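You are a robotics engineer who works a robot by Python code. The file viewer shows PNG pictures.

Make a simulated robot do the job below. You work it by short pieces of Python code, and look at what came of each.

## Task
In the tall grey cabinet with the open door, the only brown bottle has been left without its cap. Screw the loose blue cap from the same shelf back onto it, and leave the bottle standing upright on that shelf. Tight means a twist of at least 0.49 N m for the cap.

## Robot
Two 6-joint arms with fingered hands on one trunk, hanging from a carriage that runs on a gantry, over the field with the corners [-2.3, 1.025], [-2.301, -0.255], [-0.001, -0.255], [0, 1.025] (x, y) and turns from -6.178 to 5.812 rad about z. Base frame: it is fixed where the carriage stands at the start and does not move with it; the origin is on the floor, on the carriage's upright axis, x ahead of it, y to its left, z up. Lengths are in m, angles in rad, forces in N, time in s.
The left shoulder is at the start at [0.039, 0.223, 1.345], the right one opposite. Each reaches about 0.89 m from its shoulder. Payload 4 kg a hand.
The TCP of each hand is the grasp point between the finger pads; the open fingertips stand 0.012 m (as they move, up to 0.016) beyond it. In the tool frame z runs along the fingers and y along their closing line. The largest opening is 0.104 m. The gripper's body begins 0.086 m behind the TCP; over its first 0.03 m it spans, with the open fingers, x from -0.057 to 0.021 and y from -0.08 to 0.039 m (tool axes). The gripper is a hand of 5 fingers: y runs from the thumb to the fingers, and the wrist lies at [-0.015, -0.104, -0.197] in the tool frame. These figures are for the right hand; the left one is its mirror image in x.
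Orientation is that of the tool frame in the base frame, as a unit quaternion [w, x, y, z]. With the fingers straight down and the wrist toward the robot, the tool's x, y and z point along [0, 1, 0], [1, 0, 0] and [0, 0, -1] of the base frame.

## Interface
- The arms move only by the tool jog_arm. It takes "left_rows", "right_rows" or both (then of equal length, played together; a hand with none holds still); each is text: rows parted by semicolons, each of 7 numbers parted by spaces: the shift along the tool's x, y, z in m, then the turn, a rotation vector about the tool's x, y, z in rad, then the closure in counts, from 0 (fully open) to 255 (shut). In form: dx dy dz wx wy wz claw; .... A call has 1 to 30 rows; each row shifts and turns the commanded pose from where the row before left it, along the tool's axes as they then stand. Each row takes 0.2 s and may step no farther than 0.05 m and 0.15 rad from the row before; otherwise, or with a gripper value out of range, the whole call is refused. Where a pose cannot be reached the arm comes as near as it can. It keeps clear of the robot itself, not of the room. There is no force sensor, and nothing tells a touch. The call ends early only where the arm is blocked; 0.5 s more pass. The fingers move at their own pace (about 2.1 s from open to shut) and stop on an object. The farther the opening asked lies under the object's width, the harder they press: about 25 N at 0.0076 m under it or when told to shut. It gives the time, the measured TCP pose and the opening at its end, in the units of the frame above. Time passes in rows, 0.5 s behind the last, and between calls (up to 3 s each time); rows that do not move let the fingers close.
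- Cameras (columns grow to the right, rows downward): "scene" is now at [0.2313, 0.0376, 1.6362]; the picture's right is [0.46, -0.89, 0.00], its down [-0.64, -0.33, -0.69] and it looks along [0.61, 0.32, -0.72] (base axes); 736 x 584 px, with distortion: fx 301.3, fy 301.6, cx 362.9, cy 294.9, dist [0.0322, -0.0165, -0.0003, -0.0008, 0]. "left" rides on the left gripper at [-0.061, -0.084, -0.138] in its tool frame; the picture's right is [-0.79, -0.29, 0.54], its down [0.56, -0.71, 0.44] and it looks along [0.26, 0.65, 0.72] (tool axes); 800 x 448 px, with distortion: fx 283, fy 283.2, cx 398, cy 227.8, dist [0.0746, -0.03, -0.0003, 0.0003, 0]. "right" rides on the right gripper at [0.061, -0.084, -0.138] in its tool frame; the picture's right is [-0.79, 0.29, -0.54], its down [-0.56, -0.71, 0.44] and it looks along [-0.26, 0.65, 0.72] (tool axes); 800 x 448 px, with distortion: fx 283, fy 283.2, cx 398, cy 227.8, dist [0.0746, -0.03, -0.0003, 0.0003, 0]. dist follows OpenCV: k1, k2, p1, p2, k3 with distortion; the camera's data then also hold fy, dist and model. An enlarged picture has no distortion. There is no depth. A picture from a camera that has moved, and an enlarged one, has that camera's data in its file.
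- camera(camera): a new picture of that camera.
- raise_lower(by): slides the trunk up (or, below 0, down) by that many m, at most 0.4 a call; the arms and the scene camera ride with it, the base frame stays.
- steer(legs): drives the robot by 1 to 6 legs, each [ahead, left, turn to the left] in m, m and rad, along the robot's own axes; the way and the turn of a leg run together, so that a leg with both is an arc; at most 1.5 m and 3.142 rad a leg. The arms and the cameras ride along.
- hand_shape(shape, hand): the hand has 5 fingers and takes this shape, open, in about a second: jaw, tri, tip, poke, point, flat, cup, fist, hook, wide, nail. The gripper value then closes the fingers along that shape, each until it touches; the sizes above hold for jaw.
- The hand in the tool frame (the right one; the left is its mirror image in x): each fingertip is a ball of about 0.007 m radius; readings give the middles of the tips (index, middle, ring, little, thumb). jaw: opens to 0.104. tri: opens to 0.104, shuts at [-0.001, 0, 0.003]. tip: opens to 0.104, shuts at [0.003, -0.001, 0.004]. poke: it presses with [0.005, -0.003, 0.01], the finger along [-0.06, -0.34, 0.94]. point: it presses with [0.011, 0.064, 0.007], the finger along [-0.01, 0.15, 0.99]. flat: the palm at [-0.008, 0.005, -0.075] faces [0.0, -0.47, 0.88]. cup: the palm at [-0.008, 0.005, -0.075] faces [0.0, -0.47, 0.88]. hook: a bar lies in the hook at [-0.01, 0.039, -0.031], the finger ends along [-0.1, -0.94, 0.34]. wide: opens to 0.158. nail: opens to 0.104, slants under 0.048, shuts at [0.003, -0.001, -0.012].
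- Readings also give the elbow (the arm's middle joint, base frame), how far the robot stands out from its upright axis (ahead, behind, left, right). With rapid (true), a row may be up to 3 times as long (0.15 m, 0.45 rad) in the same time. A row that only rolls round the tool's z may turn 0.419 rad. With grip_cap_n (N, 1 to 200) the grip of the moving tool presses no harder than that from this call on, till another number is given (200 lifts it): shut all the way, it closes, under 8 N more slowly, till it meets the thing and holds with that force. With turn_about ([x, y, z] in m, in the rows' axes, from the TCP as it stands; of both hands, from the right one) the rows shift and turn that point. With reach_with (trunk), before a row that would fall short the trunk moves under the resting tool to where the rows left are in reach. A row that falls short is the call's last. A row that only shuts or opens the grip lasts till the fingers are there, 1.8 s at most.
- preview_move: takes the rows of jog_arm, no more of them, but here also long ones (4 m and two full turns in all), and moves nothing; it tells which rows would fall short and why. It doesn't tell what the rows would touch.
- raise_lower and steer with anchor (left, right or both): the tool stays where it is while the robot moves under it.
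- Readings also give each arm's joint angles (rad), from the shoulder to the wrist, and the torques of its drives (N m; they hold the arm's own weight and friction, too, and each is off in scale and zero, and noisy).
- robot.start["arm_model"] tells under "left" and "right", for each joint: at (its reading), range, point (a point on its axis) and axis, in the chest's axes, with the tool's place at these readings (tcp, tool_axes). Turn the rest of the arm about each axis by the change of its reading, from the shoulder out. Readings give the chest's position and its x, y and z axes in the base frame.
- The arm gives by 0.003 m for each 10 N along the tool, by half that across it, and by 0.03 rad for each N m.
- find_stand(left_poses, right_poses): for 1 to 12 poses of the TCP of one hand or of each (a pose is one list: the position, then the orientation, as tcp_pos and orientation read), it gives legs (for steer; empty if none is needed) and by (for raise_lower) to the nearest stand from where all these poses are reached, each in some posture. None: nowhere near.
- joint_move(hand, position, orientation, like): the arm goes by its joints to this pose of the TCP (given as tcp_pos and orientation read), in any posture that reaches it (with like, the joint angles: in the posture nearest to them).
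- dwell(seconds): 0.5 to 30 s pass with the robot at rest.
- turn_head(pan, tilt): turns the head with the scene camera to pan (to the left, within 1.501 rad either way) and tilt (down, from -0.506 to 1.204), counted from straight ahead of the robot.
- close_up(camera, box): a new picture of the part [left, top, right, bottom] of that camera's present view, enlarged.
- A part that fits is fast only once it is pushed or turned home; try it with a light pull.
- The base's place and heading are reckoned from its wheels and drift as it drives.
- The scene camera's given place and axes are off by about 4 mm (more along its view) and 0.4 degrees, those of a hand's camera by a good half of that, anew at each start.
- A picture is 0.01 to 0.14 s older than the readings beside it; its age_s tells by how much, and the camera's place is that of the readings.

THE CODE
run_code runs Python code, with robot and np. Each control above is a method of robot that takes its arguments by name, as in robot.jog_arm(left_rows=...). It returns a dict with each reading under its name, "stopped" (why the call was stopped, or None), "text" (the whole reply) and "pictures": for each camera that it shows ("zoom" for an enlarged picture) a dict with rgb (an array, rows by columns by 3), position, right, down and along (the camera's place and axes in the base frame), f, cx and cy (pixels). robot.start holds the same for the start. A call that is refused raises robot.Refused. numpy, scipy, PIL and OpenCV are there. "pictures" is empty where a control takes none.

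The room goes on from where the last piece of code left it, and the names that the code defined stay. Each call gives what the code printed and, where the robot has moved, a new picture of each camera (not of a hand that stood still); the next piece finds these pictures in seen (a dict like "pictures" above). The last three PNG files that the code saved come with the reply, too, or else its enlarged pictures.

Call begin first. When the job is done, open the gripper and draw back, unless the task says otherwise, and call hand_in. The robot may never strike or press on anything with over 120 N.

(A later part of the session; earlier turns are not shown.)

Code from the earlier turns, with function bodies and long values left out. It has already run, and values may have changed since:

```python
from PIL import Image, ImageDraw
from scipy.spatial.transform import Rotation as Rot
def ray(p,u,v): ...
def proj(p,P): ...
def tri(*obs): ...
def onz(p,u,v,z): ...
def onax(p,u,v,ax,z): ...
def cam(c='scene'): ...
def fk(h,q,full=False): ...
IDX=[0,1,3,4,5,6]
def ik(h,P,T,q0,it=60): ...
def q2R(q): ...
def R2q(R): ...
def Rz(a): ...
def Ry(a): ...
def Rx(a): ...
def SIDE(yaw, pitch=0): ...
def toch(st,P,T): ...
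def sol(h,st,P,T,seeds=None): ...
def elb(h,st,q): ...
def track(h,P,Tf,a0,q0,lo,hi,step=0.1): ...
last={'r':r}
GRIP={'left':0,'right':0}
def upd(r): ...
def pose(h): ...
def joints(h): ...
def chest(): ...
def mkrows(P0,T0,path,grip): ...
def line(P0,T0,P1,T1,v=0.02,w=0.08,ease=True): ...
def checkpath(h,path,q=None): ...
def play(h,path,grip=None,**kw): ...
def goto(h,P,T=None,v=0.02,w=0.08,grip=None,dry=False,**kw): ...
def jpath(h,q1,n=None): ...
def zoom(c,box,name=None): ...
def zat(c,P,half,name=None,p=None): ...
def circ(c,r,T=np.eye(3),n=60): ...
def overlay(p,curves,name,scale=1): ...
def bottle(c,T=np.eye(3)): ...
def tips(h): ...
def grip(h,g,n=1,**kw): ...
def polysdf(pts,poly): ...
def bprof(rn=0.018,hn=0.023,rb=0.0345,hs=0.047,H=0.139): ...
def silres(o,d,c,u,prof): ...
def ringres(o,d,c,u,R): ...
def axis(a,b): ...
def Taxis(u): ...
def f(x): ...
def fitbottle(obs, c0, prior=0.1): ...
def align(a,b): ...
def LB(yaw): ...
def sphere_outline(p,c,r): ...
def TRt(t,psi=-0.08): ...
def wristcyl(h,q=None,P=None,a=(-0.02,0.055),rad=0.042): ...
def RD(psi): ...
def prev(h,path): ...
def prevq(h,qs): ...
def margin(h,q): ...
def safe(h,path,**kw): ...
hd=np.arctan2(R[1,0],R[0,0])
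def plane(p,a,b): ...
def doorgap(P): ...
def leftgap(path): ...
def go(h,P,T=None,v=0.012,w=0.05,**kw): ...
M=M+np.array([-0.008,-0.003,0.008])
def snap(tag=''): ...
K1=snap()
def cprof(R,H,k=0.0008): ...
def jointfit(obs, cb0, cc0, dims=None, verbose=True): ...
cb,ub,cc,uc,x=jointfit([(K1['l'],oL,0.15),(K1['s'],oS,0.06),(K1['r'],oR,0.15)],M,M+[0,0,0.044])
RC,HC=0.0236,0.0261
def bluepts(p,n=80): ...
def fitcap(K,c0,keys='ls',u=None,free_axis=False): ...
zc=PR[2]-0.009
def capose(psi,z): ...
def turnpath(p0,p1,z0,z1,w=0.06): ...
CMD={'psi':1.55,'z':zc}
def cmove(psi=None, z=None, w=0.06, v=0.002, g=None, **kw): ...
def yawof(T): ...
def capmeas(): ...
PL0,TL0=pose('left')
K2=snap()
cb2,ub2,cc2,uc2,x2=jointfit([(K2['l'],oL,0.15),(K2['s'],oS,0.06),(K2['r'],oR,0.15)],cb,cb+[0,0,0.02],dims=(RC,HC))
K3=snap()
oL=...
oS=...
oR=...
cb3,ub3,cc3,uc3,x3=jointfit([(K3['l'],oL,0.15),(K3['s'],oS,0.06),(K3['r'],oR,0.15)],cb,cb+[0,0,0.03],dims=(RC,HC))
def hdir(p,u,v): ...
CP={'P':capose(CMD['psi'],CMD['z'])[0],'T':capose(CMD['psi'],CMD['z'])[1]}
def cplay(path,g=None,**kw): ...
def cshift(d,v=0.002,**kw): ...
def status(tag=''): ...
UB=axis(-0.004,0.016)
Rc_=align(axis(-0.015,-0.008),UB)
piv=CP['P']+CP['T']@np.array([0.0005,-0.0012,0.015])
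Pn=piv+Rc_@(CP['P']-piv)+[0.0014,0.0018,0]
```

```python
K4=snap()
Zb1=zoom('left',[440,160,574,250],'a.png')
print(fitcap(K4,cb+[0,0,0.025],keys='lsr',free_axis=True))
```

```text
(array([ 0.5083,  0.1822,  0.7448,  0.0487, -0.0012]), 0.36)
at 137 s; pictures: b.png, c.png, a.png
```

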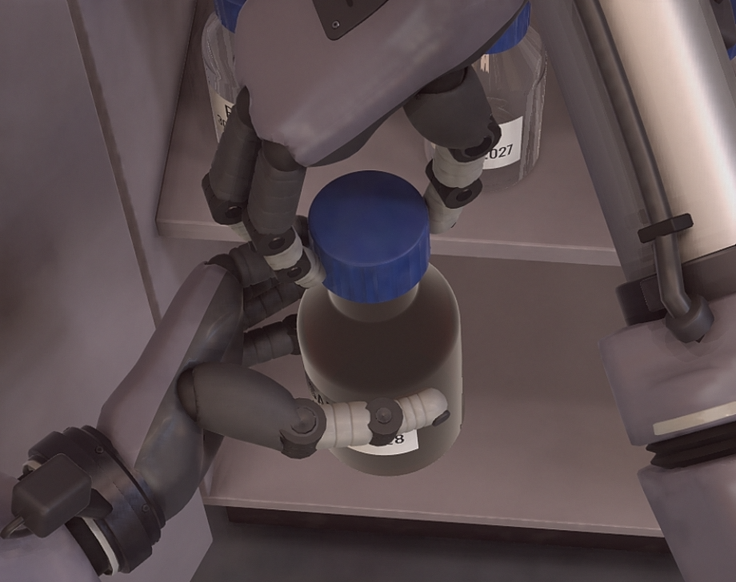

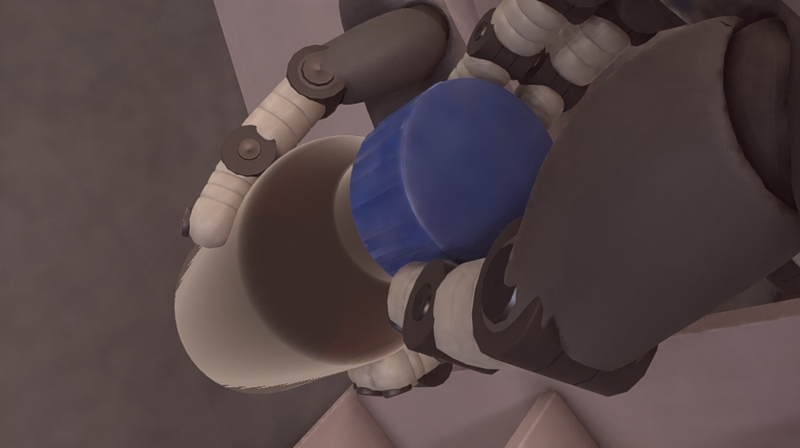

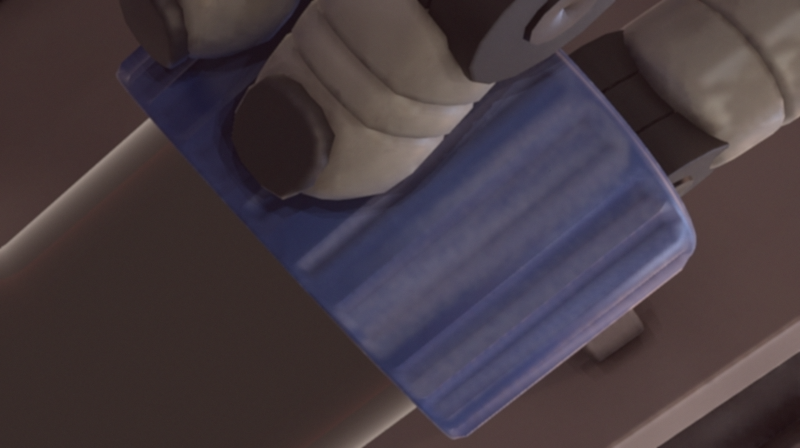

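```python
def tl(): return np.array([last['r']['left_joint torques'][i] for i in IDX])
def tr(): return np.array([last['r']['right_joint torques'][i] for i in IDX])
Pc=CP['P'].copy();found=False
for rad in(0.001,0.0018):
    for a in np.radians(203+np.arange(0,360,45)):
        tgt=Pc+rad*np.array([np.cos(a),np.sin(a),0])
        cshift(tgt-CP['P'],v=0.001)
        t=tl();print(rad,round(np.degrees(a))%360,t,tr())
        if t[3]<1.75: found=True;break
    if found:break
status();K5=snap()
```

```text
0.001 203 [21.34 -4.64  7.65  2.31 -1.28  0.04] [21.56 -2.21  7.51 -0.21  0.26 -0.02]
0.001 248 [22.24 -5.3   7.2   2.16 -1.18  0.08] [21.05 -1.75  7.59 -0.21  0.25 -0.04]
0.001 293 [22.26 -4.71  7.08  2.13 -1.16  0.06] [21.06 -2.02  7.87 -0.3   0.28 -0.03]
0.001 338 [21.43 -4.74  6.92  1.98 -1.44  0.07] [21.57 -2.79  7.95 -0.33  0.44 -0.06]
0.001 23 [20.98 -4.83  7.5   2.04 -1.37  0.07] [21.43 -2.54  8.06 -0.2   0.45 -0.09]
0.001 68 [20.94 -4.81  7.73  2.13 -1.39  0.03] [21.04 -2.75  7.89 -0.18  0.48 -0.06]
0.001 113 [21.13 -4.7   7.43  2.17 -1.2   0.03] [21.52 -2.91  7.72 -0.14  0.33 -0.03]
0.001 158 [21.21 -4.87  7.4   2.16 -1.31  0.11] [21.3  -2.6   7.47  0.01  0.28 -0.01]
0.0018 203 [21.57 -4.65  7.63  2.15 -1.12  0.15] [20.93 -2.22  7.85 -0.12  0.16  0.  ]
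0.0018 248 [21.76 -4.57  7.44  2.14 -1.1   0.11] [20.92 -2.02  7.6  -0.25  0.14 -0.02]
0.0018 293 [21.73 -4.44  7.44  2.21 -1.29  0.14] [21.16 -1.23  7.52 -0.4   0.18 -0.06]
0.0018 338 [21.34 -4.54  7.42  2.01 -1.54  0.06] [21.93 -1.8   7.79 -0.51  0.44 -0.12]
0.0018 23 [21.36 -4.6   7.12  1.97 -1.48 -0.03] [21.78 -1.99  7.6  -0.49  0.56 -0.1 ]
0.0018 68 [20.86 -4.52  7.32  2.15 -1.47  0.01] [21.08 -2.66  8.04 -0.33  0.42 -0.05]
0.0018 113 [20.91 -5.15  7.3   2.04 -1.22  0.01] [21.81 -2.52  7.95 -0.14  0.34 -0.05]
0.0018 158 [20.77 -4.17  6.52  1.66 -0.86 -0.01] [22.41 -2.54  8.19  0.01  0.38 -0.03]
 psi 1.55 z 0.7313 Rerr [-0.6  0.2 -0.1] [ 0.006 -0.     0.005] L [ 0.2 -0.6  0.5] [ 0.    -0.004 -0.   ] w 0.0379 0.0511
     tR [22.41, -2.54, 8.19, 0.01, 0.38, -0.03] tL [20.77, -4.17, 6.52, 1.66, -0.86, -0.01]
at 150 s; pictures: scene, a.png, b.png, c.png
```

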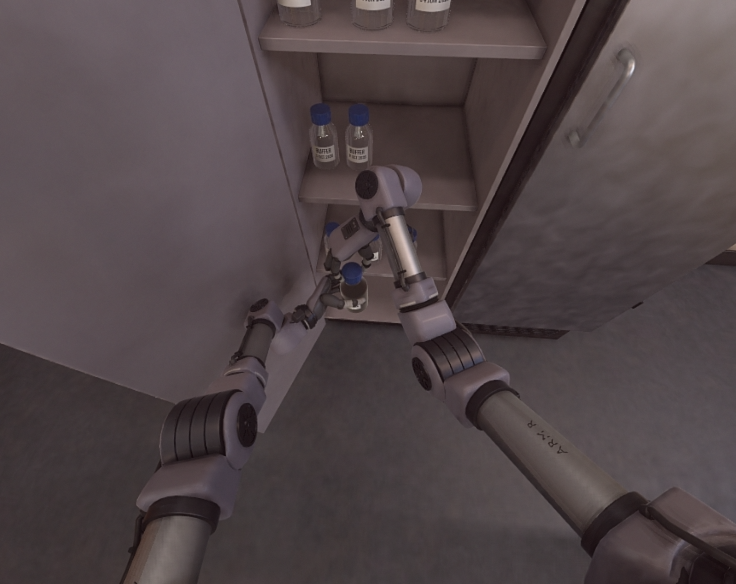

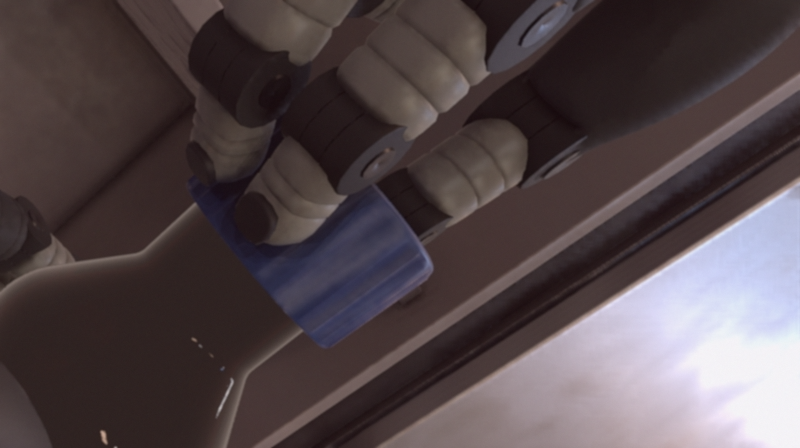

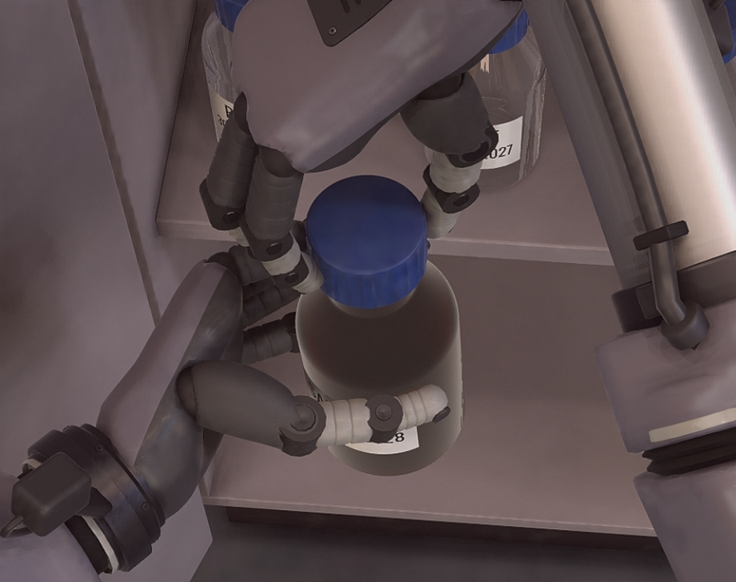

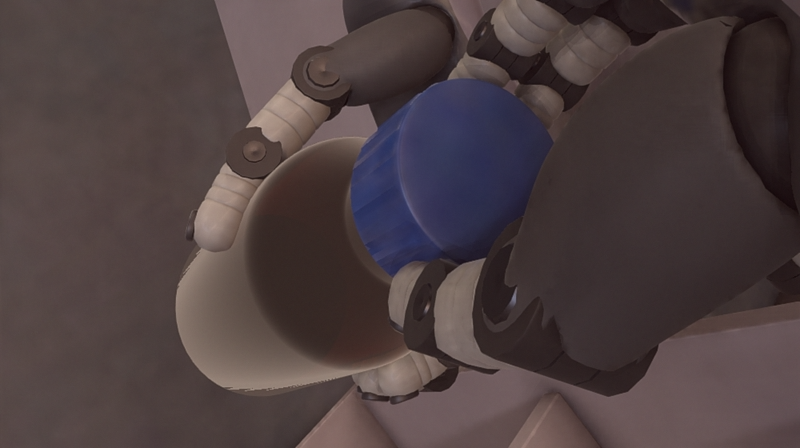

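```python
for i in range(9):
    cshift(-0.002*UB);status()
    if tl()[3]>2.25: break
K6=snap()
```

```text
psi 1.55 z 0.7293 Rerr [-0.8  0.   0.9] [ 0.004 -0.001  0.005] L [ 0.  -0.5  0. ] [ 0.001 -0.001 -0.001] w 0.0379 0.051
     tR [22.69, -2.58, 8.44, 0.06, 0.38, 0.01] tL [19.91, -4.18, 6.36, 1.69, -1.01, 0.0]
 psi 1.55 z 0.7273 Rerr [ 0.  -0.2  0.7] [ 0.004 -0.001  0.005] L [ 0.1 -0.4  0.1] [-0.     0.002 -0.002] w 0.0379 0.0511
     tR [23.13, -3.28, 8.59, 0.0, 0.32, 0.04] tL [20.34, -4.34, 6.51, 1.64, -1.03, -0.07]
 psi 1.55 z 0.7253 Rerr [-1.2  0.3  1.1] [ 0.004 -0.001  0.005] L [ 0.  -0.5  0. ] [-0.     0.002 -0.002] w 0.0379 0.051
     tR [22.5, -2.94, 8.59, -0.01, 0.37, 0.02] tL [20.21, -4.93, 6.62, 1.64, -1.03, 0.01]
 psi 1.55 z 0.7233 Rerr [-0.8  1.   1.7] [ 0.004 -0.001  0.005] L [-1.  -0.1 -0.7] [-0.     0.002 -0.002] w 0.0379 0.051
     tR [22.81, -2.04, 8.41, -0.04, 0.33, 0.01] tL [20.6, -4.76, 6.41, 1.78, -0.9, -0.04]
 psi 1.55 z 0.7213 Rerr [-0.5  0.   2. ] [ 0.004 -0.001  0.005] L [-0.9  0.1 -0.5] [ 0.001 -0.003 -0.001] w 0.0381 0.051
     tR [22.58, -3.2, 8.43, 0.08, 0.4, 0.01] tL [19.85, -4.52, 6.63, 1.71, -0.94, 0.02]
 psi 1.55 z 0.7193 Rerr [ 0.6  0.6 -0.5] [ 0.002 -0.003  0.006] L [-0.3 -0.2 -1. ] [0.004 0.004 0.   ] w 0.0376 0.051
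     tR [23.34, -3.93, 8.67, 0.49, 0.21, 0.05] tL [20.28, -4.84, 6.28, 1.61, -0.43, 0.07]
 psi 1.55 z 0.7173 Rerr [-1.  -0.1  1.8] [ 0.004 -0.001  0.005] L [-1.6  0.1 -0.9] [0.003 0.003 0.001] w 0.0376 0.0511
     tR [21.19, -2.09, 8.37, 0.08, 0.18, 0.0] tL [21.31, -4.88, 6.86, 1.93, -1.01, 0.1]
 psi 1.55 z 0.7153 Rerr [-2.7  0.5  3.2] [ 0.004 -0.003  0.006] L [-1.8  0.2 -1.3] [0.002 0.004 0.002] w 0.0381 0.0511
     tR [20.04, -3.08, 7.29, -0.09, 0.1, -0.02] tL [22.33, -4.77, 8.11, 2.63, -1.47, 0.17]
at 158 s; pictures: scene, right, a.png, b.png, c.png
```

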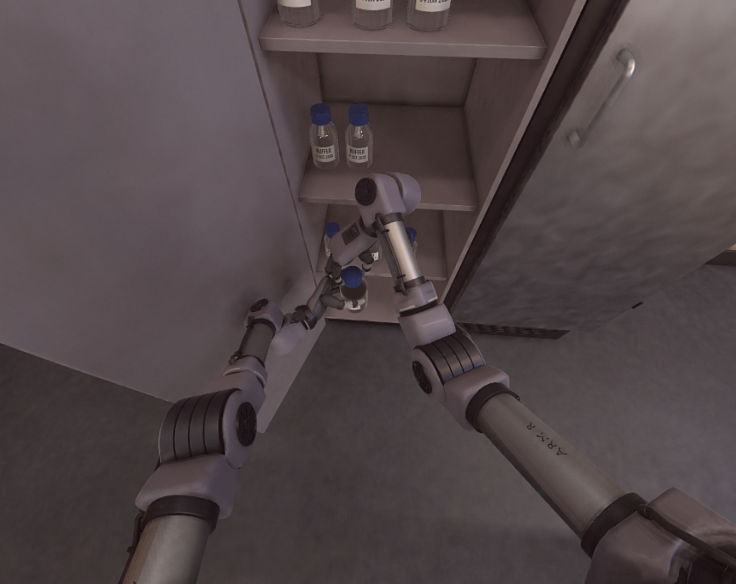

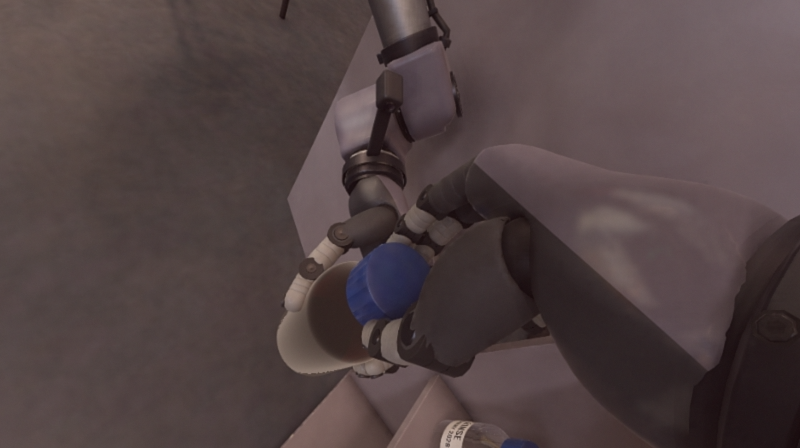

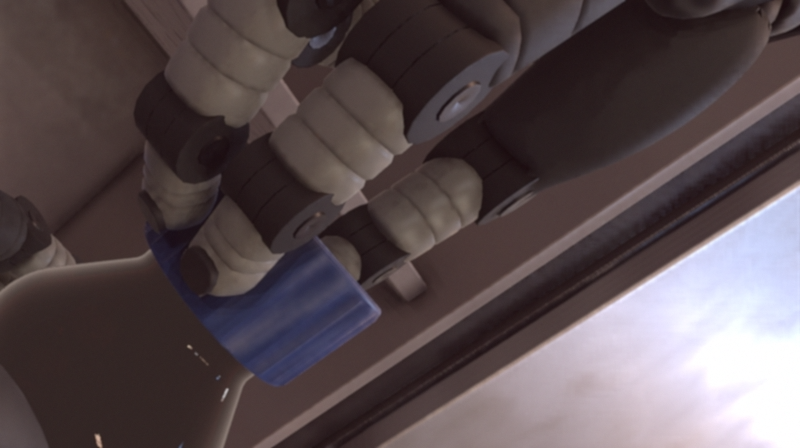

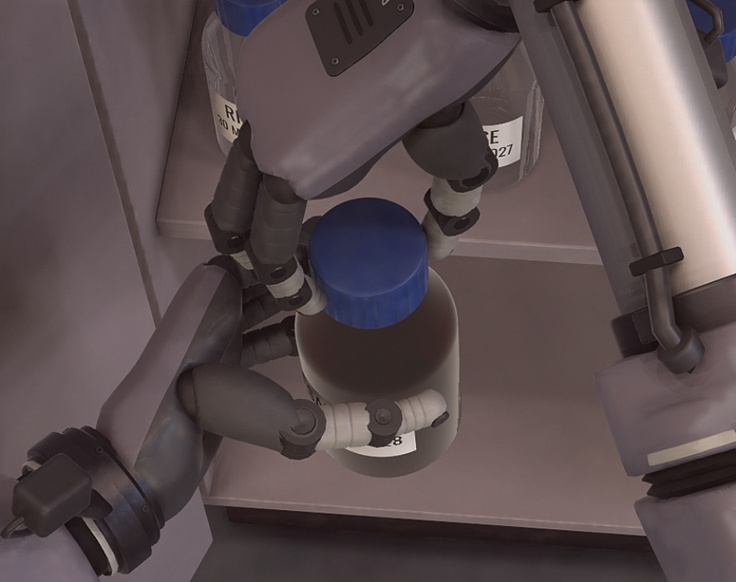

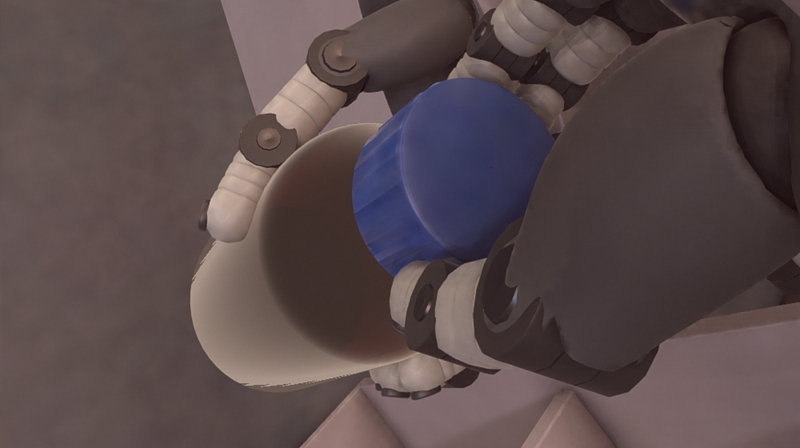

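```python
def cturn(da,dz=0,w=0.06,**kw):
    n=int(max(1,np.ceil(abs(da)/w-1e-6)));P0,T0=CP['P'].copy(),CP['T'].copy();c=P0+T0@np.array([0.0005,-0.0012,0.002])
    path=[]
    for a in np.arange(1,n+1)/n:
        Q=Rot.from_rotvec(UB*da*a).as_matrix();path.append((c+Q@(P0-c)+UB*dz*a,Q@T0))
    return cplay(path,**kw)
r=grip('right',255,2,grip_cap_n=200);status()
for i in range(6):
    cturn(-0.155,-0.00005);status()
K7=snap()
```

```text
right w 0.0351 tips [[0.0083, 0.0254, 0.0043], [-0.0105, 0.0254, 0.0037], [-0.0274, -0.0051, -0.0651], [-0.043, -0.0066, -0.0713], [0.0, -0.0274, 0.003]] stopped None
 psi 1.55 z 0.7153 Rerr [-2.5  0.5  3.5] [ 0.004 -0.003  0.006] L [-1.7  0.3 -1.1] [0.003 0.003 0.003] w 0.0351 0.0511
     tR [19.74, -2.79, 7.15, -0.03, 0.09, -0.05] tL [22.93, -5.38, 8.02, 2.62, -1.41, 0.22]
 psi 1.39 z 0.7152 Rerr [-2.4 -0.4  4. ] [ 0.001 -0.007  0.009] L [-1.8  0.1 -1. ] [0.004 0.004 0.   ] w 0.0349 0.0511
     tR [19.45, -2.37, 7.07, -0.25, 0.3, -0.04] tL [22.38, -4.91, 8.18, 2.73, -1.55, 0.15]
 psi 1.24 z 0.7152 Rerr [-2.1 -0.2  3.7] [-0.001 -0.008  0.007] L [-1.8  0.3 -0.9] [0.002 0.002 0.   ] w 0.0353 0.0511
     tR [18.92, -2.98, 6.99, -0.2, 0.38, -0.06] tL [22.28, -5.54, 8.31, 2.58, -1.47, 0.21]
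 psi 1.08 z 0.7151 Rerr [-0.3  0.8  2.8] [ 0.001 -0.004  0.008] L [-1.6  0.1 -1.1] [ 0.001  0.005 -0.001] w 0.0351 0.0511
     tR [18.16, -3.28, 7.4, -0.23, 0.62, -0.03] tL [22.85, -5.9, 7.47, 2.52, -1.62, 0.15]
 psi 0.93 z 0.7151 Rerr [-0.5  1.3  2.8] [-0.003 -0.001  0.008] L [-1.5  0.3 -0.9] [ 0.002  0.004 -0.002] w 0.0353 0.0511
     tR [18.08, -3.74, 7.73, -0.3, 0.83, -0.07] tL [22.08, -6.22, 7.22, 2.49, -1.8, 0.08]
 psi 0.77 z 0.7150 Rerr [-0.7  0.9  2.8] [0.002 0.002 0.001] L [-1.7  0.  -0.9] [ 0.002  0.004 -0.002] w 0.0352 0.0511
     tR [17.64, -4.24, 7.58, -0.3, 0.93, -0.04] tL [22.09, -5.55, 7.08, 2.37, -1.64, 0.06]
 psi 0.62 z 0.7150 Rerr [-1.1  1.2  1.4] [ 0.    -0.005  0.003] L [-1.4  0.  -1.2] [ 0.003  0.006 -0.002] w 0.0347 0.0511
     tR [17.17, -3.98, 7.39, -0.57, 1.21, -0.06] tL [21.76, -5.88, 7.49, 2.24, -2.1, 0.11]
at 165 s; pictures: scene, right, a.png, b.png, c.png
```

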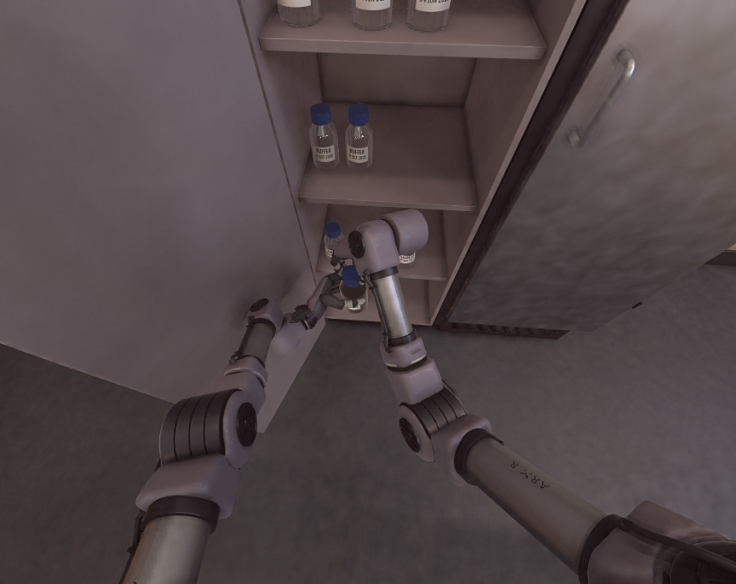

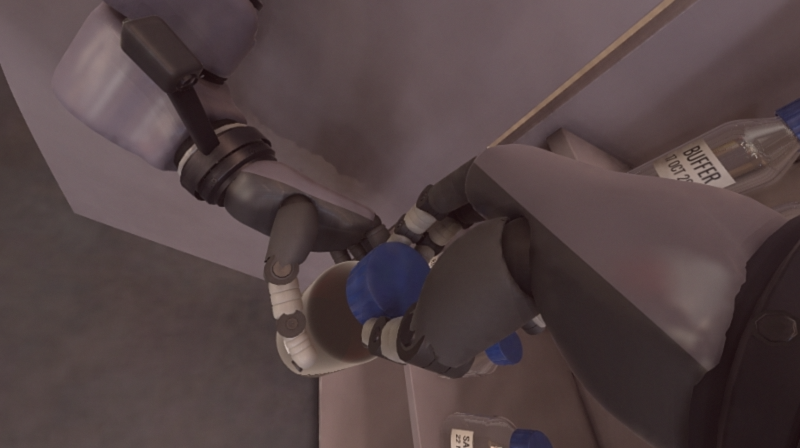

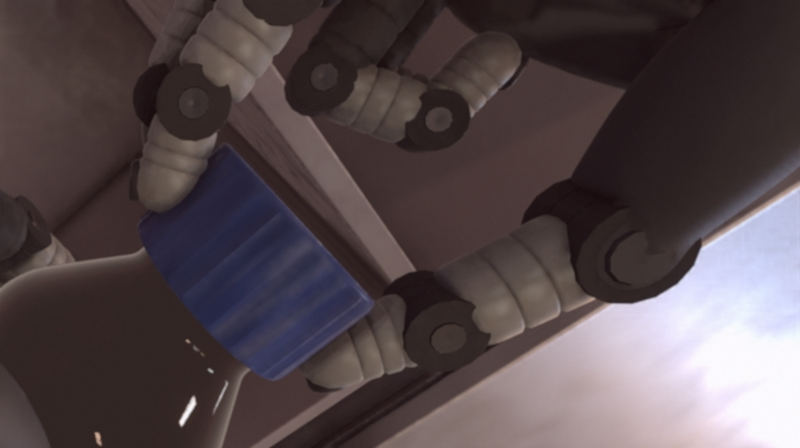

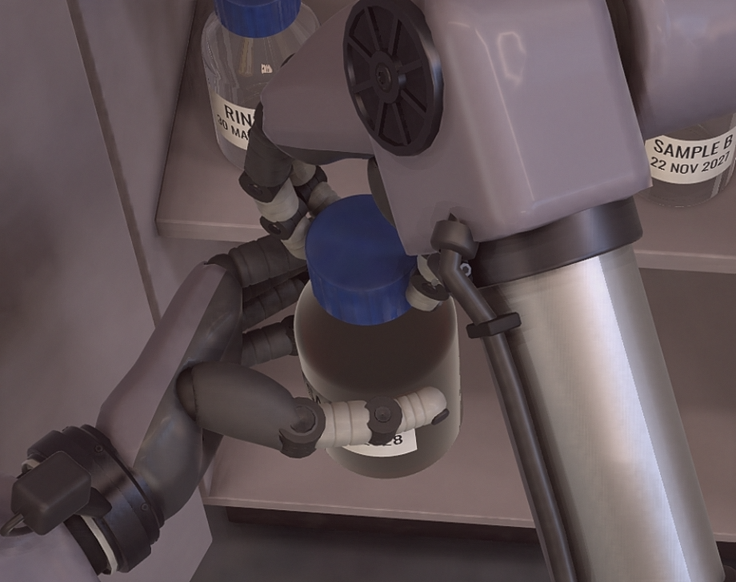

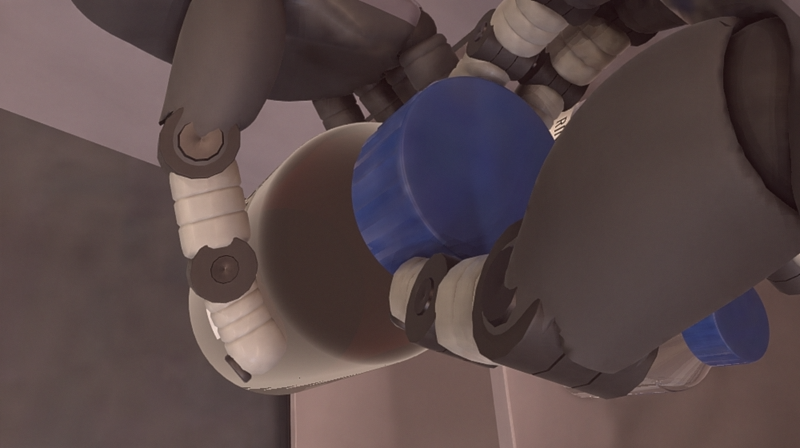

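```python
def release():
    cshift(0.003*UB);grip('right',95)
def regrip():
    grip('right',125);grip('right',255,1,grip_cap_n=8);grip('right',255,2,grip_cap_n=200)
release();status('open')
cturn(0.93,0,w=0.08);status('back')
Ko=dict(l=zoom('left',[400,130,640,300],'a.png'))
regrip();status('gripped')
cshift(-0.002*UB);status('pressed')
for i in range(4):
    cturn(-0.2325,-0.0001);status()
Zx=zoom('left',[400,130,640,300],'b.png');Zy=zoom('right',[230,210,500,400],'c.png')
```

```text
right w 0.0654 tips [[0.0084, 0.0403, 0.0042], [-0.0098, 0.0389, 0.0044], [-0.0266, -0.007, -0.056], [-0.0415, -0.0095, -0.0622], [0.0001, -0.0409, 0.0036]] stopped None
open psi 0.62 z 0.7180 Rerr [1.  1.1 0.9] [ 0.002 -0.007  0.001] L [-1.2 -0.7  0.8] [-0.     0.004  0.   ] w 0.0654 0.0511
     tR [19.89, -4.41, 8.49, -0.26, 0.92, -0.01] tL [20.18, -4.82, 6.33, 1.58, -1.08, -0.05]
back psi 1.55 z 0.7180 Rerr [0.4 0.7 1.1] [ 0.003 -0.007  0.004] L [-1.1 -0.7  0.8] [-0.     0.004  0.   ] w 0.0655 0.0511
     tR [22.76, -2.3, 8.77, 0.02, 0.63, 0.02] tL [19.85, -4.55, 6.6, 1.51, -1.1, -0.03]
right w 0.052 tips [[0.0091, 0.0327, 0.0043], [-0.01, 0.0327, 0.0035], [-0.0258, -0.0066, -0.0549], [-0.0413, -0.01, -0.0608], [-0.0002, -0.0336, 0.003]] stopped None
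right w 0.041 tips [[0.0082, 0.0281, 0.0035], [-0.0097, 0.0272, 0.0038], [-0.0262, -0.007, -0.059], [-0.0423, -0.0098, -0.0653], [-0.0005, -0.0272, 0.0033]] stopped None
right w 0.0362 tips [[0.0079, 0.027, 0.0044], [-0.0099, 0.0264, 0.0028], [-0.027, -0.0046, -0.0663], [-0.0431, -0.0072, -0.0692], [-0.0004, -0.0252, 0.003]] stopped None
gripped psi 1.55 z 0.7180 Rerr [0.3 0.6 0.7] [ 0.001 -0.008 -0.   ] L [-1.  -0.8  0.8] [0.002 0.004 0.002] w 0.0362 0.0509
     tR [23.67, -2.25, 8.57, 0.02, 0.55, -0.05] tL [19.31, -3.75, 6.73, 1.48, -1.21, 0.0]
pressed psi 1.55 z 0.7160 Rerr [-0.4  1.1  2.4] [ 0.001 -0.008 -0.   ] L [ 0.2  0.  -1. ] [0.001 0.006 0.   ] w 0.0362 0.0509
     tR [22.03, -2.78, 8.04, -0.2, 0.5, -0.08] tL [20.33, -4.78, 7.44, 1.85, -1.46, 0.08]
 psi 1.32 z 0.7159 Rerr [0.1 0.4 1.2] [-0.001 -0.002  0.003] L [ 0.  -0.5 -0.9] [ 0.002  0.007 -0.001] w 0.0362 0.0509
     tR [20.76, -2.46, 7.79, -0.46, 0.61, -0.1] tL [21.5, -3.84, 6.88, 2.08, -1.38, 0.0]
 psi 1.08 z 0.7158 Rerr [-0.3  0.9  2.5] [ 0.001 -0.006  0.006] L [ 0.2  0.4 -0.8] [ 0.001  0.008 -0.002] w 0.0362 0.0509
     tR [19.61, -2.85, 7.96, -0.45, 1.15, -0.09] tL [20.57, -5.6, 7.0, 1.98, -1.82, 0.02]
 psi 0.85 z 0.7157 Rerr [-0.1  1.2  2.9] [ 0.004 -0.005  0.007] L [ 0.3  0.  -0.6] [ 0.003  0.005 -0.003] w 0.036 0.0508
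     tR [19.98, -3.44, 8.13, -0.44, 1.12, -0.11] tL [20.68, -5.41, 6.6, 1.74, -1.49, -0.03]
 psi 0.62 z 0.7156 Rerr [-0.1  1.   3.7] [-0.002 -0.006 -0.001] L [ 0.5 -0.4 -0.5] [ 0.001  0.008 -0.002] w 0.036 0.0508
     tR [18.89, -3.33, 8.24, -0.78, 1.28, -0.05] tL [20.47, -4.93, 6.47, 1.81, -1.61, -0.04]
at 180 s; pictures: scene, a.png, b.png, c.png
```

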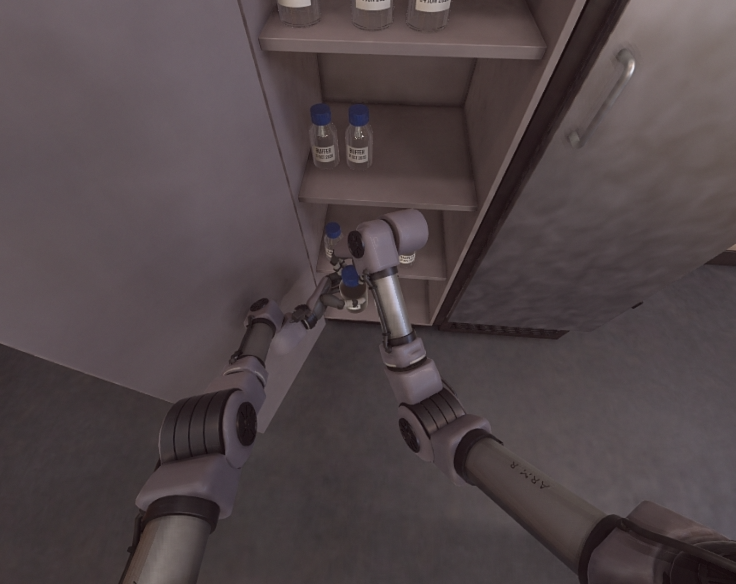

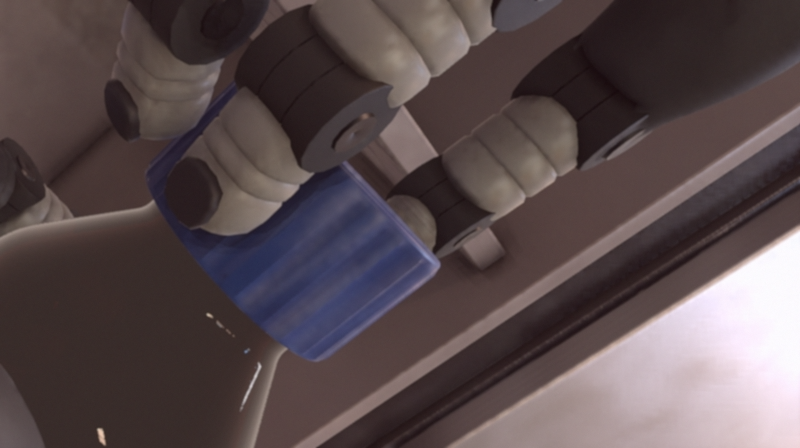

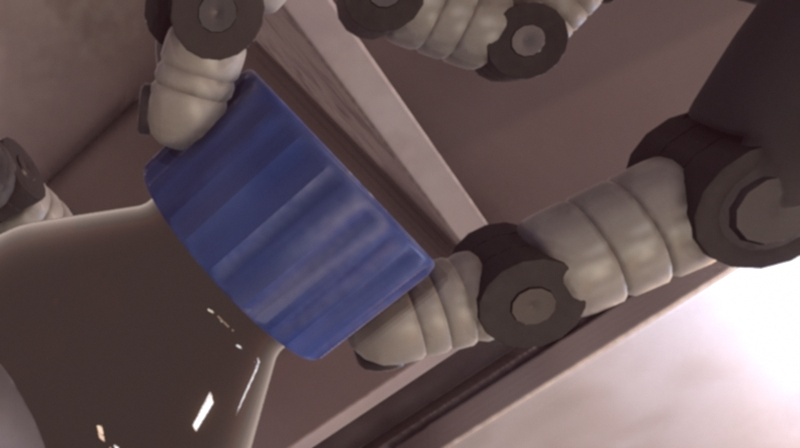

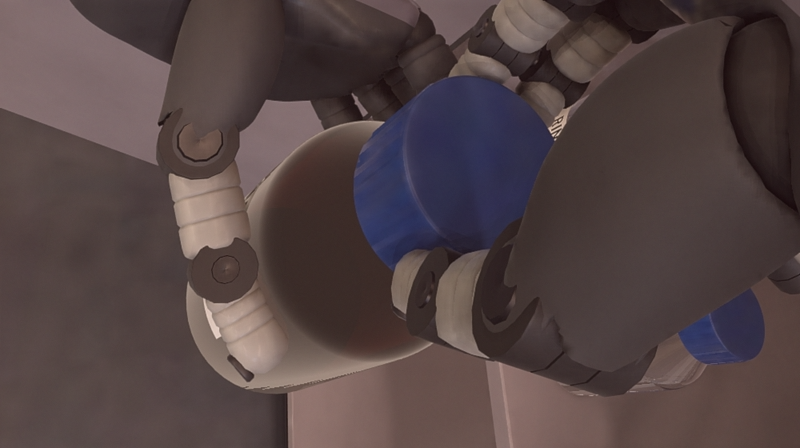

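```python
PIV=np.array([-0.0003,0.0008,0.002])
def circum():
    t=np.array(last['r']['right_fingertips'])[[0,1,4],:2]
    A_=2*(t[1:]-t[0]);b=(t[1:]**2).sum(1)-(t[0]**2).sum();return np.linalg.solve(A_,b)
def cturn(da,dz=0,w=0.06,**kw):
    n=int(max(1,np.ceil(abs(da)/w-1e-6)));P0,T0=CP['P'].copy(),CP['T'].copy();c=P0+T0@PIV
    path=[]
    for a in np.arange(1,n+1)/n:
        Q=Rot.from_rotvec(UB*da*a).as_matrix();path.append((c+Q@(P0-c)+UB*dz*a,Q@T0))
    return cplay(path,**kw)
TOT=[1.86];PICS=[]
def stroke(step=0.155,thr=0.25):
    cshift(0.0018*UB);grip('right',95)
    psi=yawof(CP['T'])-hd;cturn(1.55-psi,0,w=0.08)
    PICS.append(zoom('left',[400,130,640,300]))
    regrip();c=circum();print('centre',c);PIV[:2]=0.5*PIV[:2]+0.5*c
    cshift(-0.002*UB)
    for i in range(int(round(0.93/step))):
        cturn(-step,-0.0004*step);TOT[0]+=step
        P,T=pose('right');print('  tot %.2f'%TOT[0],'yaw lag %.3f'%Rot.from_matrix(T@CP['T'].T).as_rotvec()[2],tr(),tl())
        if abs(tr()[5]+0.04)>thr: return True
    return False
for k in range(2):
    t=stroke()
    if t:break
status()
Image.fromarray(PICS[-1]['rgb']).save('a.png')
Zx=zoom('left',[400,130,640,300],'b.png');Zy=zoom('right',[230,210,500,400],'c.png')
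```

```text
right w 0.0651 tips [[0.0091, 0.0406, 0.0043], [-0.0102, 0.0402, 0.0037], [-0.0265, -0.0076, -0.0563], [-0.0428, -0.0096, -0.0615], [-0.0001, -0.0406, 0.0037]] stopped None
right w 0.0522 tips [[0.0098, 0.0338, 0.0038], [-0.0101, 0.0324, 0.0038], [-0.0255, -0.0076, -0.0558], [-0.0428, -0.0096, -0.0615], [-0.0002, -0.0345, 0.0028]] stopped None
right w 0.0424 tips [[0.0072, 0.0315, 0.0038], [-0.0101, 0.0294, 0.0032], [-0.0263, -0.0065, -0.0558], [-0.0416, -0.0095, -0.0613], [-0.0006, -0.0251, 0.0031]] stopped None
right w 0.0378 tips [[0.008, 0.0314, 0.004], [-0.01, 0.0292, 0.0036], [-0.0275, -0.0061, -0.0642], [-0.0419, -0.0087, -0.0691], [-0.0001, -0.022, 0.0017]] stopped None
centre [0.0021 0.005 ]
  tot 2.02 yaw lag 0.006 [21.34 -2.59  7.48 -0.2   0.59  0.02] [21.17 -5.28  7.44  2.28 -1.5   0.01]
  tot 2.17 yaw lag 0.001 [20.68 -2.9   7.39 -0.3   0.49  0.01] [21.56 -5.16  7.16  2.24 -1.34  0.05]
  tot 2.32 yaw lag 0.006 [21.05 -3.66  7.99 -0.04  0.7  -0.02] [21.12 -5.11  6.7   2.03 -1.25  0.02]
  tot 2.48 yaw lag 0.006 [19.46 -3.37  7.78 -0.45  0.98 -0.09] [21.67 -5.67  6.58  2.05 -1.77  0.03]
  tot 2.63 yaw lag 0.001 [18.83 -3.32  8.14 -0.04  1.37  0.  ] [20.78 -6.41  6.42  1.97 -1.79 -0.07]
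  tot 2.79 yaw lag 0.007 [19.79 -4.13  8.47 -0.5   1.44 -0.1 ] [20.29 -5.51  6.43  1.66 -1.8  -0.03]
right w 0.0678 tips [[0.0093, 0.0402, 0.0043], [-0.0108, 0.0392, 0.0043], [-0.0261, -0.0069, -0.0559], [-0.0414, -0.0092, -0.0628], [0.0004, -0.0408, 0.0024]] stopped None
right w 0.0524 tips [[0.0089, 0.0336, 0.0043], [-0.0103, 0.0341, 0.0042], [-0.0261, -0.0069, -0.0559], [-0.0414, -0.0092, -0.0628], [0.0006, -0.0343, 0.0022]] stopped None
right w 0.0434 tips [[0.0073, 0.0316, 0.0041], [-0.0098, 0.0321, 0.0045], [-0.0257, -0.0066, -0.0598], [-0.0422, -0.0092, -0.0666], [-0.0003, -0.0242, 0.0027]] stopped None
right w 0.0386 tips [[0.0074, 0.0311, 0.0043], [-0.0092, 0.0317, 0.0041], [-0.0265, -0.0053, -0.0651], [-0.0427, -0.0075, -0.0698], [-0.0004, -0.0227, 0.0029]] stopped None
centre [-0.0019  0.005 ]
  tot 2.94 yaw lag 0.004 [20.94 -2.13  7.92 -0.34  0.76  0.  ] [20.97 -5.3   7.32  2.08 -1.47  0.02]
  tot 3.10 yaw lag 0.009 [20.4  -2.48  7.84 -0.48  0.79 -0.12] [21.13 -4.82  7.34  2.21 -1.64 -0.01]
  tot 3.25 yaw lag 0.008 [21.05 -3.3   8.06 -0.34  1.18 -0.14] [20.74 -5.45  6.6   1.84 -1.68 -0.08]
  tot 3.41 yaw lag 0.006 [20.28 -3.06  7.38 -0.5   1.2  -0.08] [20.46 -5.7   7.02  2.01 -2.01  0.  ]
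  tot 3.56 yaw lag 0.001 [19.76 -3.43  8.04 -0.51  1.27 -0.05] [21.04 -5.26  6.69  1.88 -1.6  -0.02]
  tot 3.72 yaw lag 0.001 [19.32 -3.46  8.51 -0.68  1.45 -0.03] [20.5  -5.05  6.5   1.63 -1.61  0.  ]
 psi 0.62 z 0.7144 Rerr [1.8 0.9 2.7] [-0.006 -0.012  0.001] L [-0.5  0.7 -0.8] [ 0.002  0.007 -0.001] w 0.0384 0.0497
     tR [19.32, -3.46, 8.51, -0.68, 1.45, -0.03] tL [20.5, -5.05, 6.5, 1.63, -1.61, 0.0]
at 213 s; pictures: scene, a.png, b.png, c.png
```

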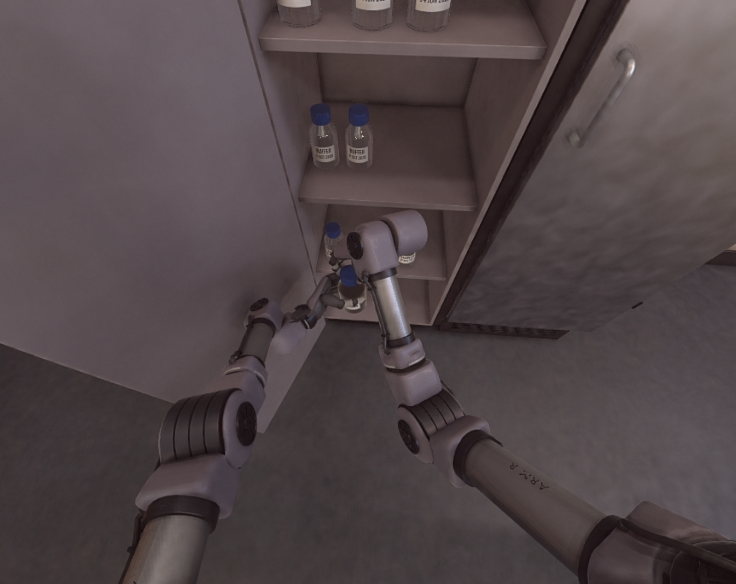

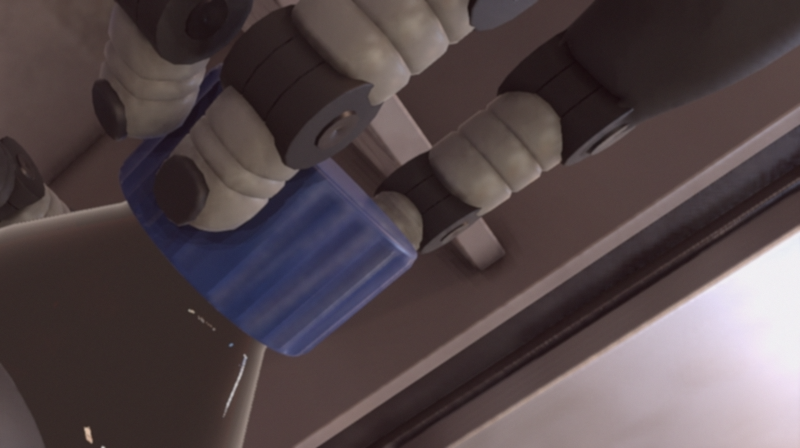

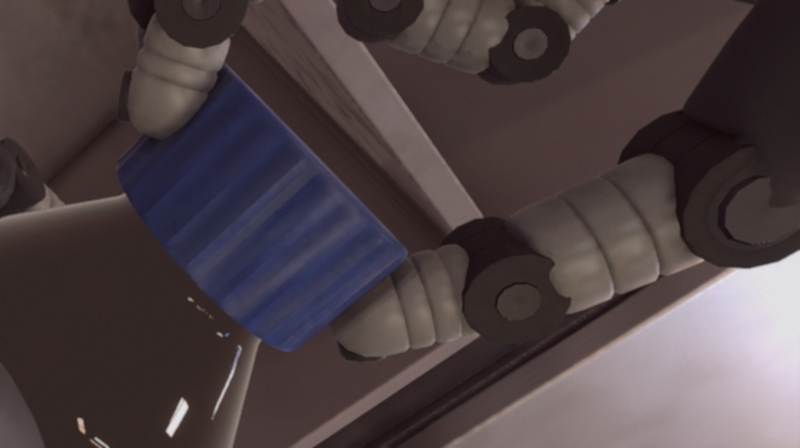

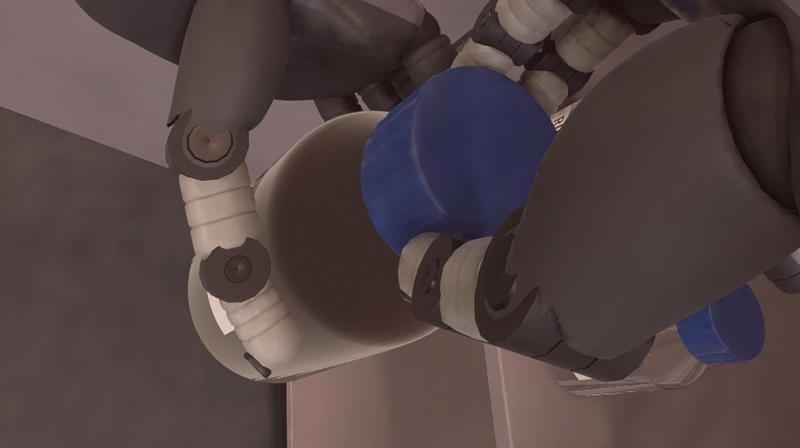

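```python
cshift(0.0018*UB);grip('right',70)
cturn(0.55,0,w=0.08);upd(robot.dwell(seconds=1));status()
def snap2():
    d=dict(PL=pose('left'),PR=pose('right'))
    d['l']=zoom('left',[200,140,700,420],'a.png')
    d['s']=zat('scene',M-[0,0,0.03],62,'b.png')
    d['r']=zoom('right',[230,210,500,400],'c.png')
    return d
K8=snap2();print(last['r']['left_fingertips'])
```

```text
right w 0.0774 tips [[0.0097, 0.0453, 0.0037], [-0.0101, 0.0445, 0.0039], [-0.0257, -0.007, -0.0549], [-0.0417, -0.0099, -0.0621], [-0.0007, -0.0462, 0.0031]] stopped None
 psi 1.17 z 0.7162 Rerr [2.2 1.4 1.2] [-0.004 -0.009  0.005] L [-1.4  0.6 -1.6] [0.002 0.002 0.   ] w 0.0774 0.0486
     tR [21.62, -3.32, 8.61, -0.02, 0.75, -0.02] tL [19.81, -4.63, 6.73, 1.55, -1.11, -0.07]
[[-0.0086, 0.0306, 0.0042], [0.0098, 0.0321, 0.0041], [0.0295, 0.0344, 0.0001], [0.0507, 0.0391, -0.0115], [-0.0007, -0.032, 0.0027]]
at 219 s; pictures: scene, right, a.png, b.png, c.png
```

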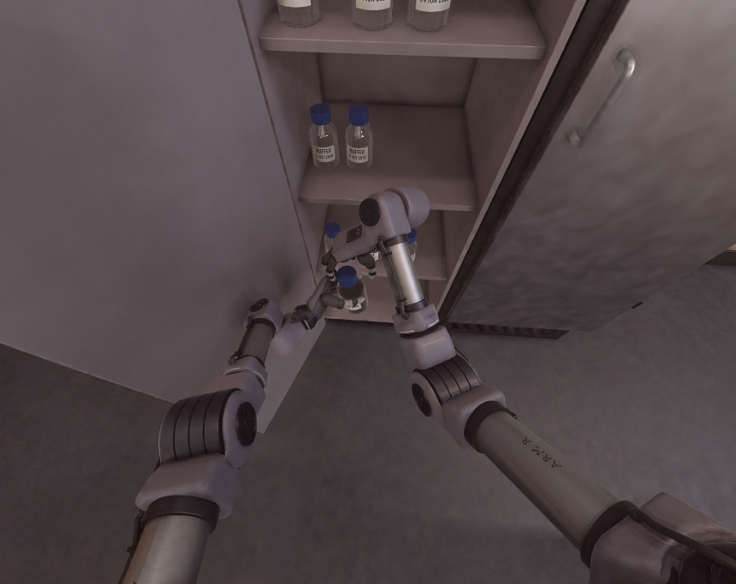

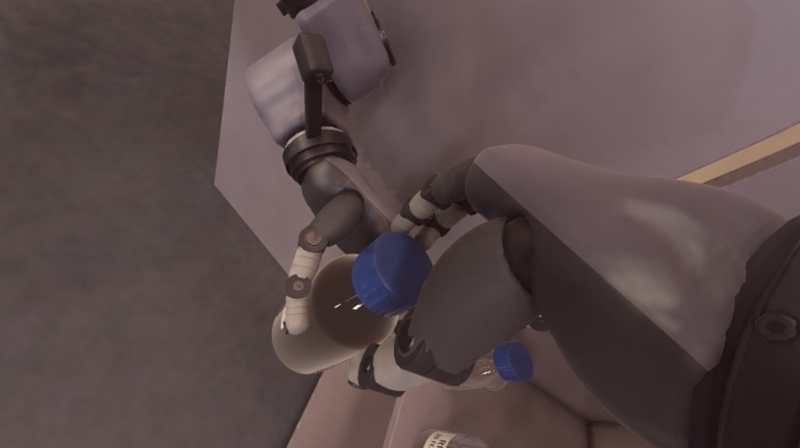

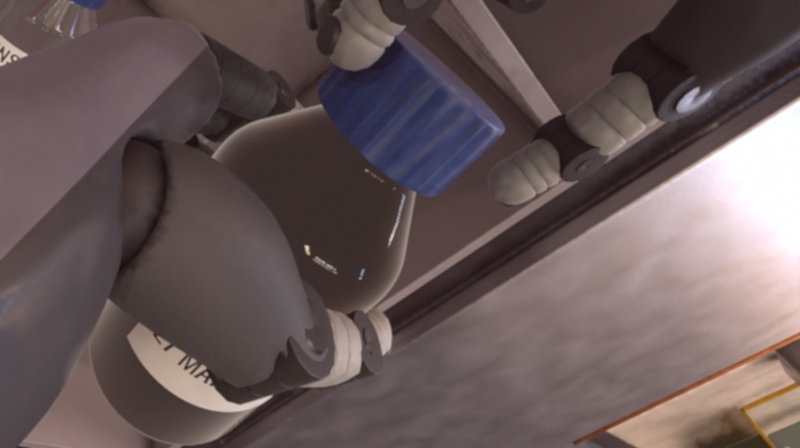

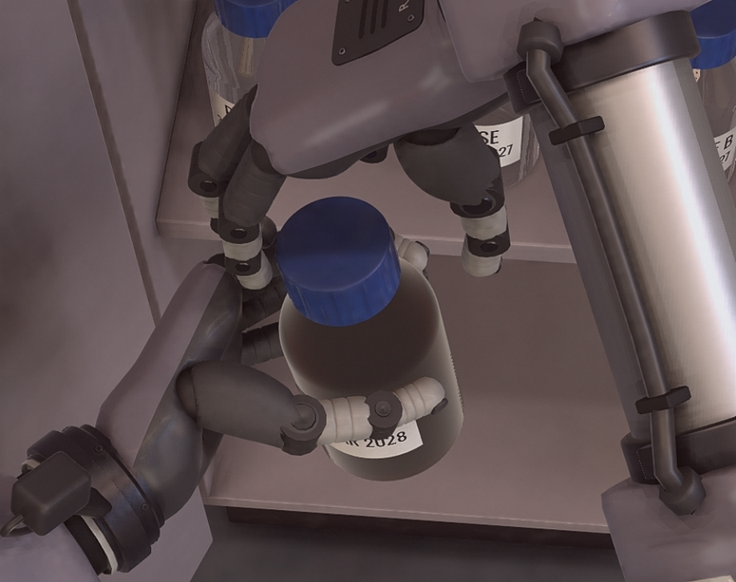

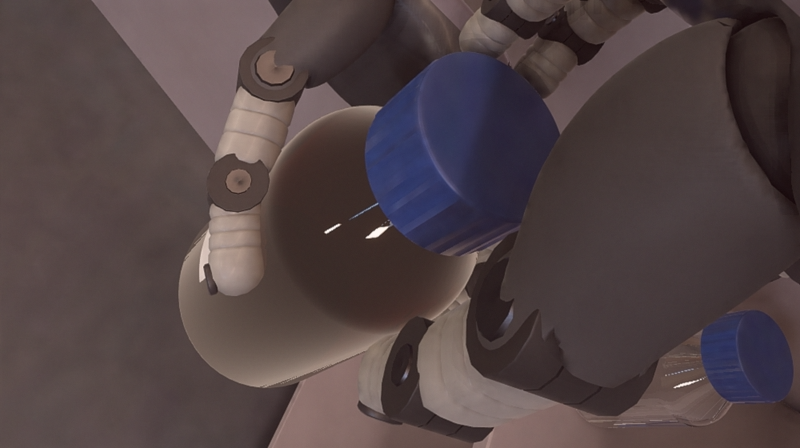

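```python
oL=dict(bs=[(300,108),(265,118),(240,131),(215,154),(413,205),(408,245),(398,277),(378,305),(270,399),(235,425),(205,443),(170,444),(135,426),(105,392),(91,350),(100,318)],
 cs=[(319,90),(330,68),(410,33),(450,68),(490,107),(505,129),(470,162),(432,196),(324,112)],cb=[(345,138),(375,166),(405,186)])
oS=dict(ct=[(273,245),(293,210),(337,196),(376,209),(394,243),(375,279),(332,293),(292,281)],cs=[(288,295),(310,319),(340,326),(380,311),(400,275)],
 bs=[(279,325),(285,302),(285,360),(300,392),(425,277),(440,310),(453,365),(464,420),(450,455),(420,474),(385,481),(350,474)])
oR=dict(cs=[(365,155),(372,122),(410,84),(440,58),(472,52),(510,66),(545,100),(378,200),(410,238),(450,256),(490,244)],ct=[(417,115),(425,80),(430,160),(470,203)],
 bs=[(178,295),(188,255),(195,350),(230,380),(265,387),(320,371),(360,105),(320,116),(290,141)])
cb8,ub8,cc8,uc8,x8=jointfit([(K8['l'],oL,0.15),(K8['s'],oS,0.06),(K8['r'],oR,0.15)],cb+[0,0.015,0],cb+[0,0.015,0.005],dims=(RC,HC))
print('cap top above mouth',(cc8-cb8)@ub8)
for i,(k,n) in enumerate((('l','a'),('s','b'))):
    off=x8[12+3*i:15+3*i]
    overlay(K8[k],bottle(cb8-off,Taxis(ub8))+[circ(cc8-off,RC,Taxis(uc8)),circ(cc8-off-uc8*HC,RC,Taxis(uc8))],n+'.png')
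PL,TLl=K8['PL'];print('mouth in left tool',TLl.T@(cb8-PL),TLl.T@ub8)
r=upd(robot.dwell(seconds=5));print(r['left_gripper_width'],r['left_fingertips'])
Z=zoom('left',[200,140,700,420],'c.png')
```

```text
mouth [0.5079 0.1976 0.7177] axis [0.0152 0.1576 0.9874] | cap top [0.5085 0.1975 0.7241] axis [-0.0054  0.1236  0.9923] R,H [0.0236 0.0261] offs [ 0.0018  0.0013  0.0006  0.0025  0.0062 -0.0018 -0.0024 -0.0027 -0.0003] rms 0.46
cap bottom rel mouth [ 0.0008 -0.0033 -0.0196]
[ 0.3  0.2  0.1  0.3  0.1 -0.6  0.3 -0.7 -0.1 -0.3  0.7  0.6 -0.6  0.2  0.2 -0.4 -0.4  0.4 -1.  -0.3  0.  -0.3 -0.1  0.4  0.4 -0.1  0.2  0.7  0.3 -0.  -0.4
  0.2  0.4 -0.1 -0.2 -0.5  0.5  0.1  0.4  0.6 -0.5 -0.1  0.9 -0.5 -0.8  0.1  0.4 -0.3 -0.2 -0.3 -0.1  1.2  1.  -0.2 -0.4  1.4  1.7  0.3 -0.1 -0.4 -0.4 -0.
  0.1 -0.4  0.1  0.  -0.4 -0.2  0.1  0.2  0.   0.1  0.3 -0.  -0.1 -0.1  0.   0.1 -0.1 -0.1  0.4  0.1 -0.  -0.7  0.3 -0.1  0.2 -0. ]
cap top above mouth 0.006256295318196914
mouth in left tool [-0.0615  0.0049 -0.0345] [-0.9674  0.0854 -0.2385]
0.0453 [[-0.0086, 0.0287, 0.0026], [0.0104, 0.0292, 0.0042], [0.0287, 0.0309, -0.0001], [0.0513, 0.039, -0.0125], [-0.0007, -0.0281, 0.0023]]
at 224 s; pictures: scene, left, a.png, b.png, c.png
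```

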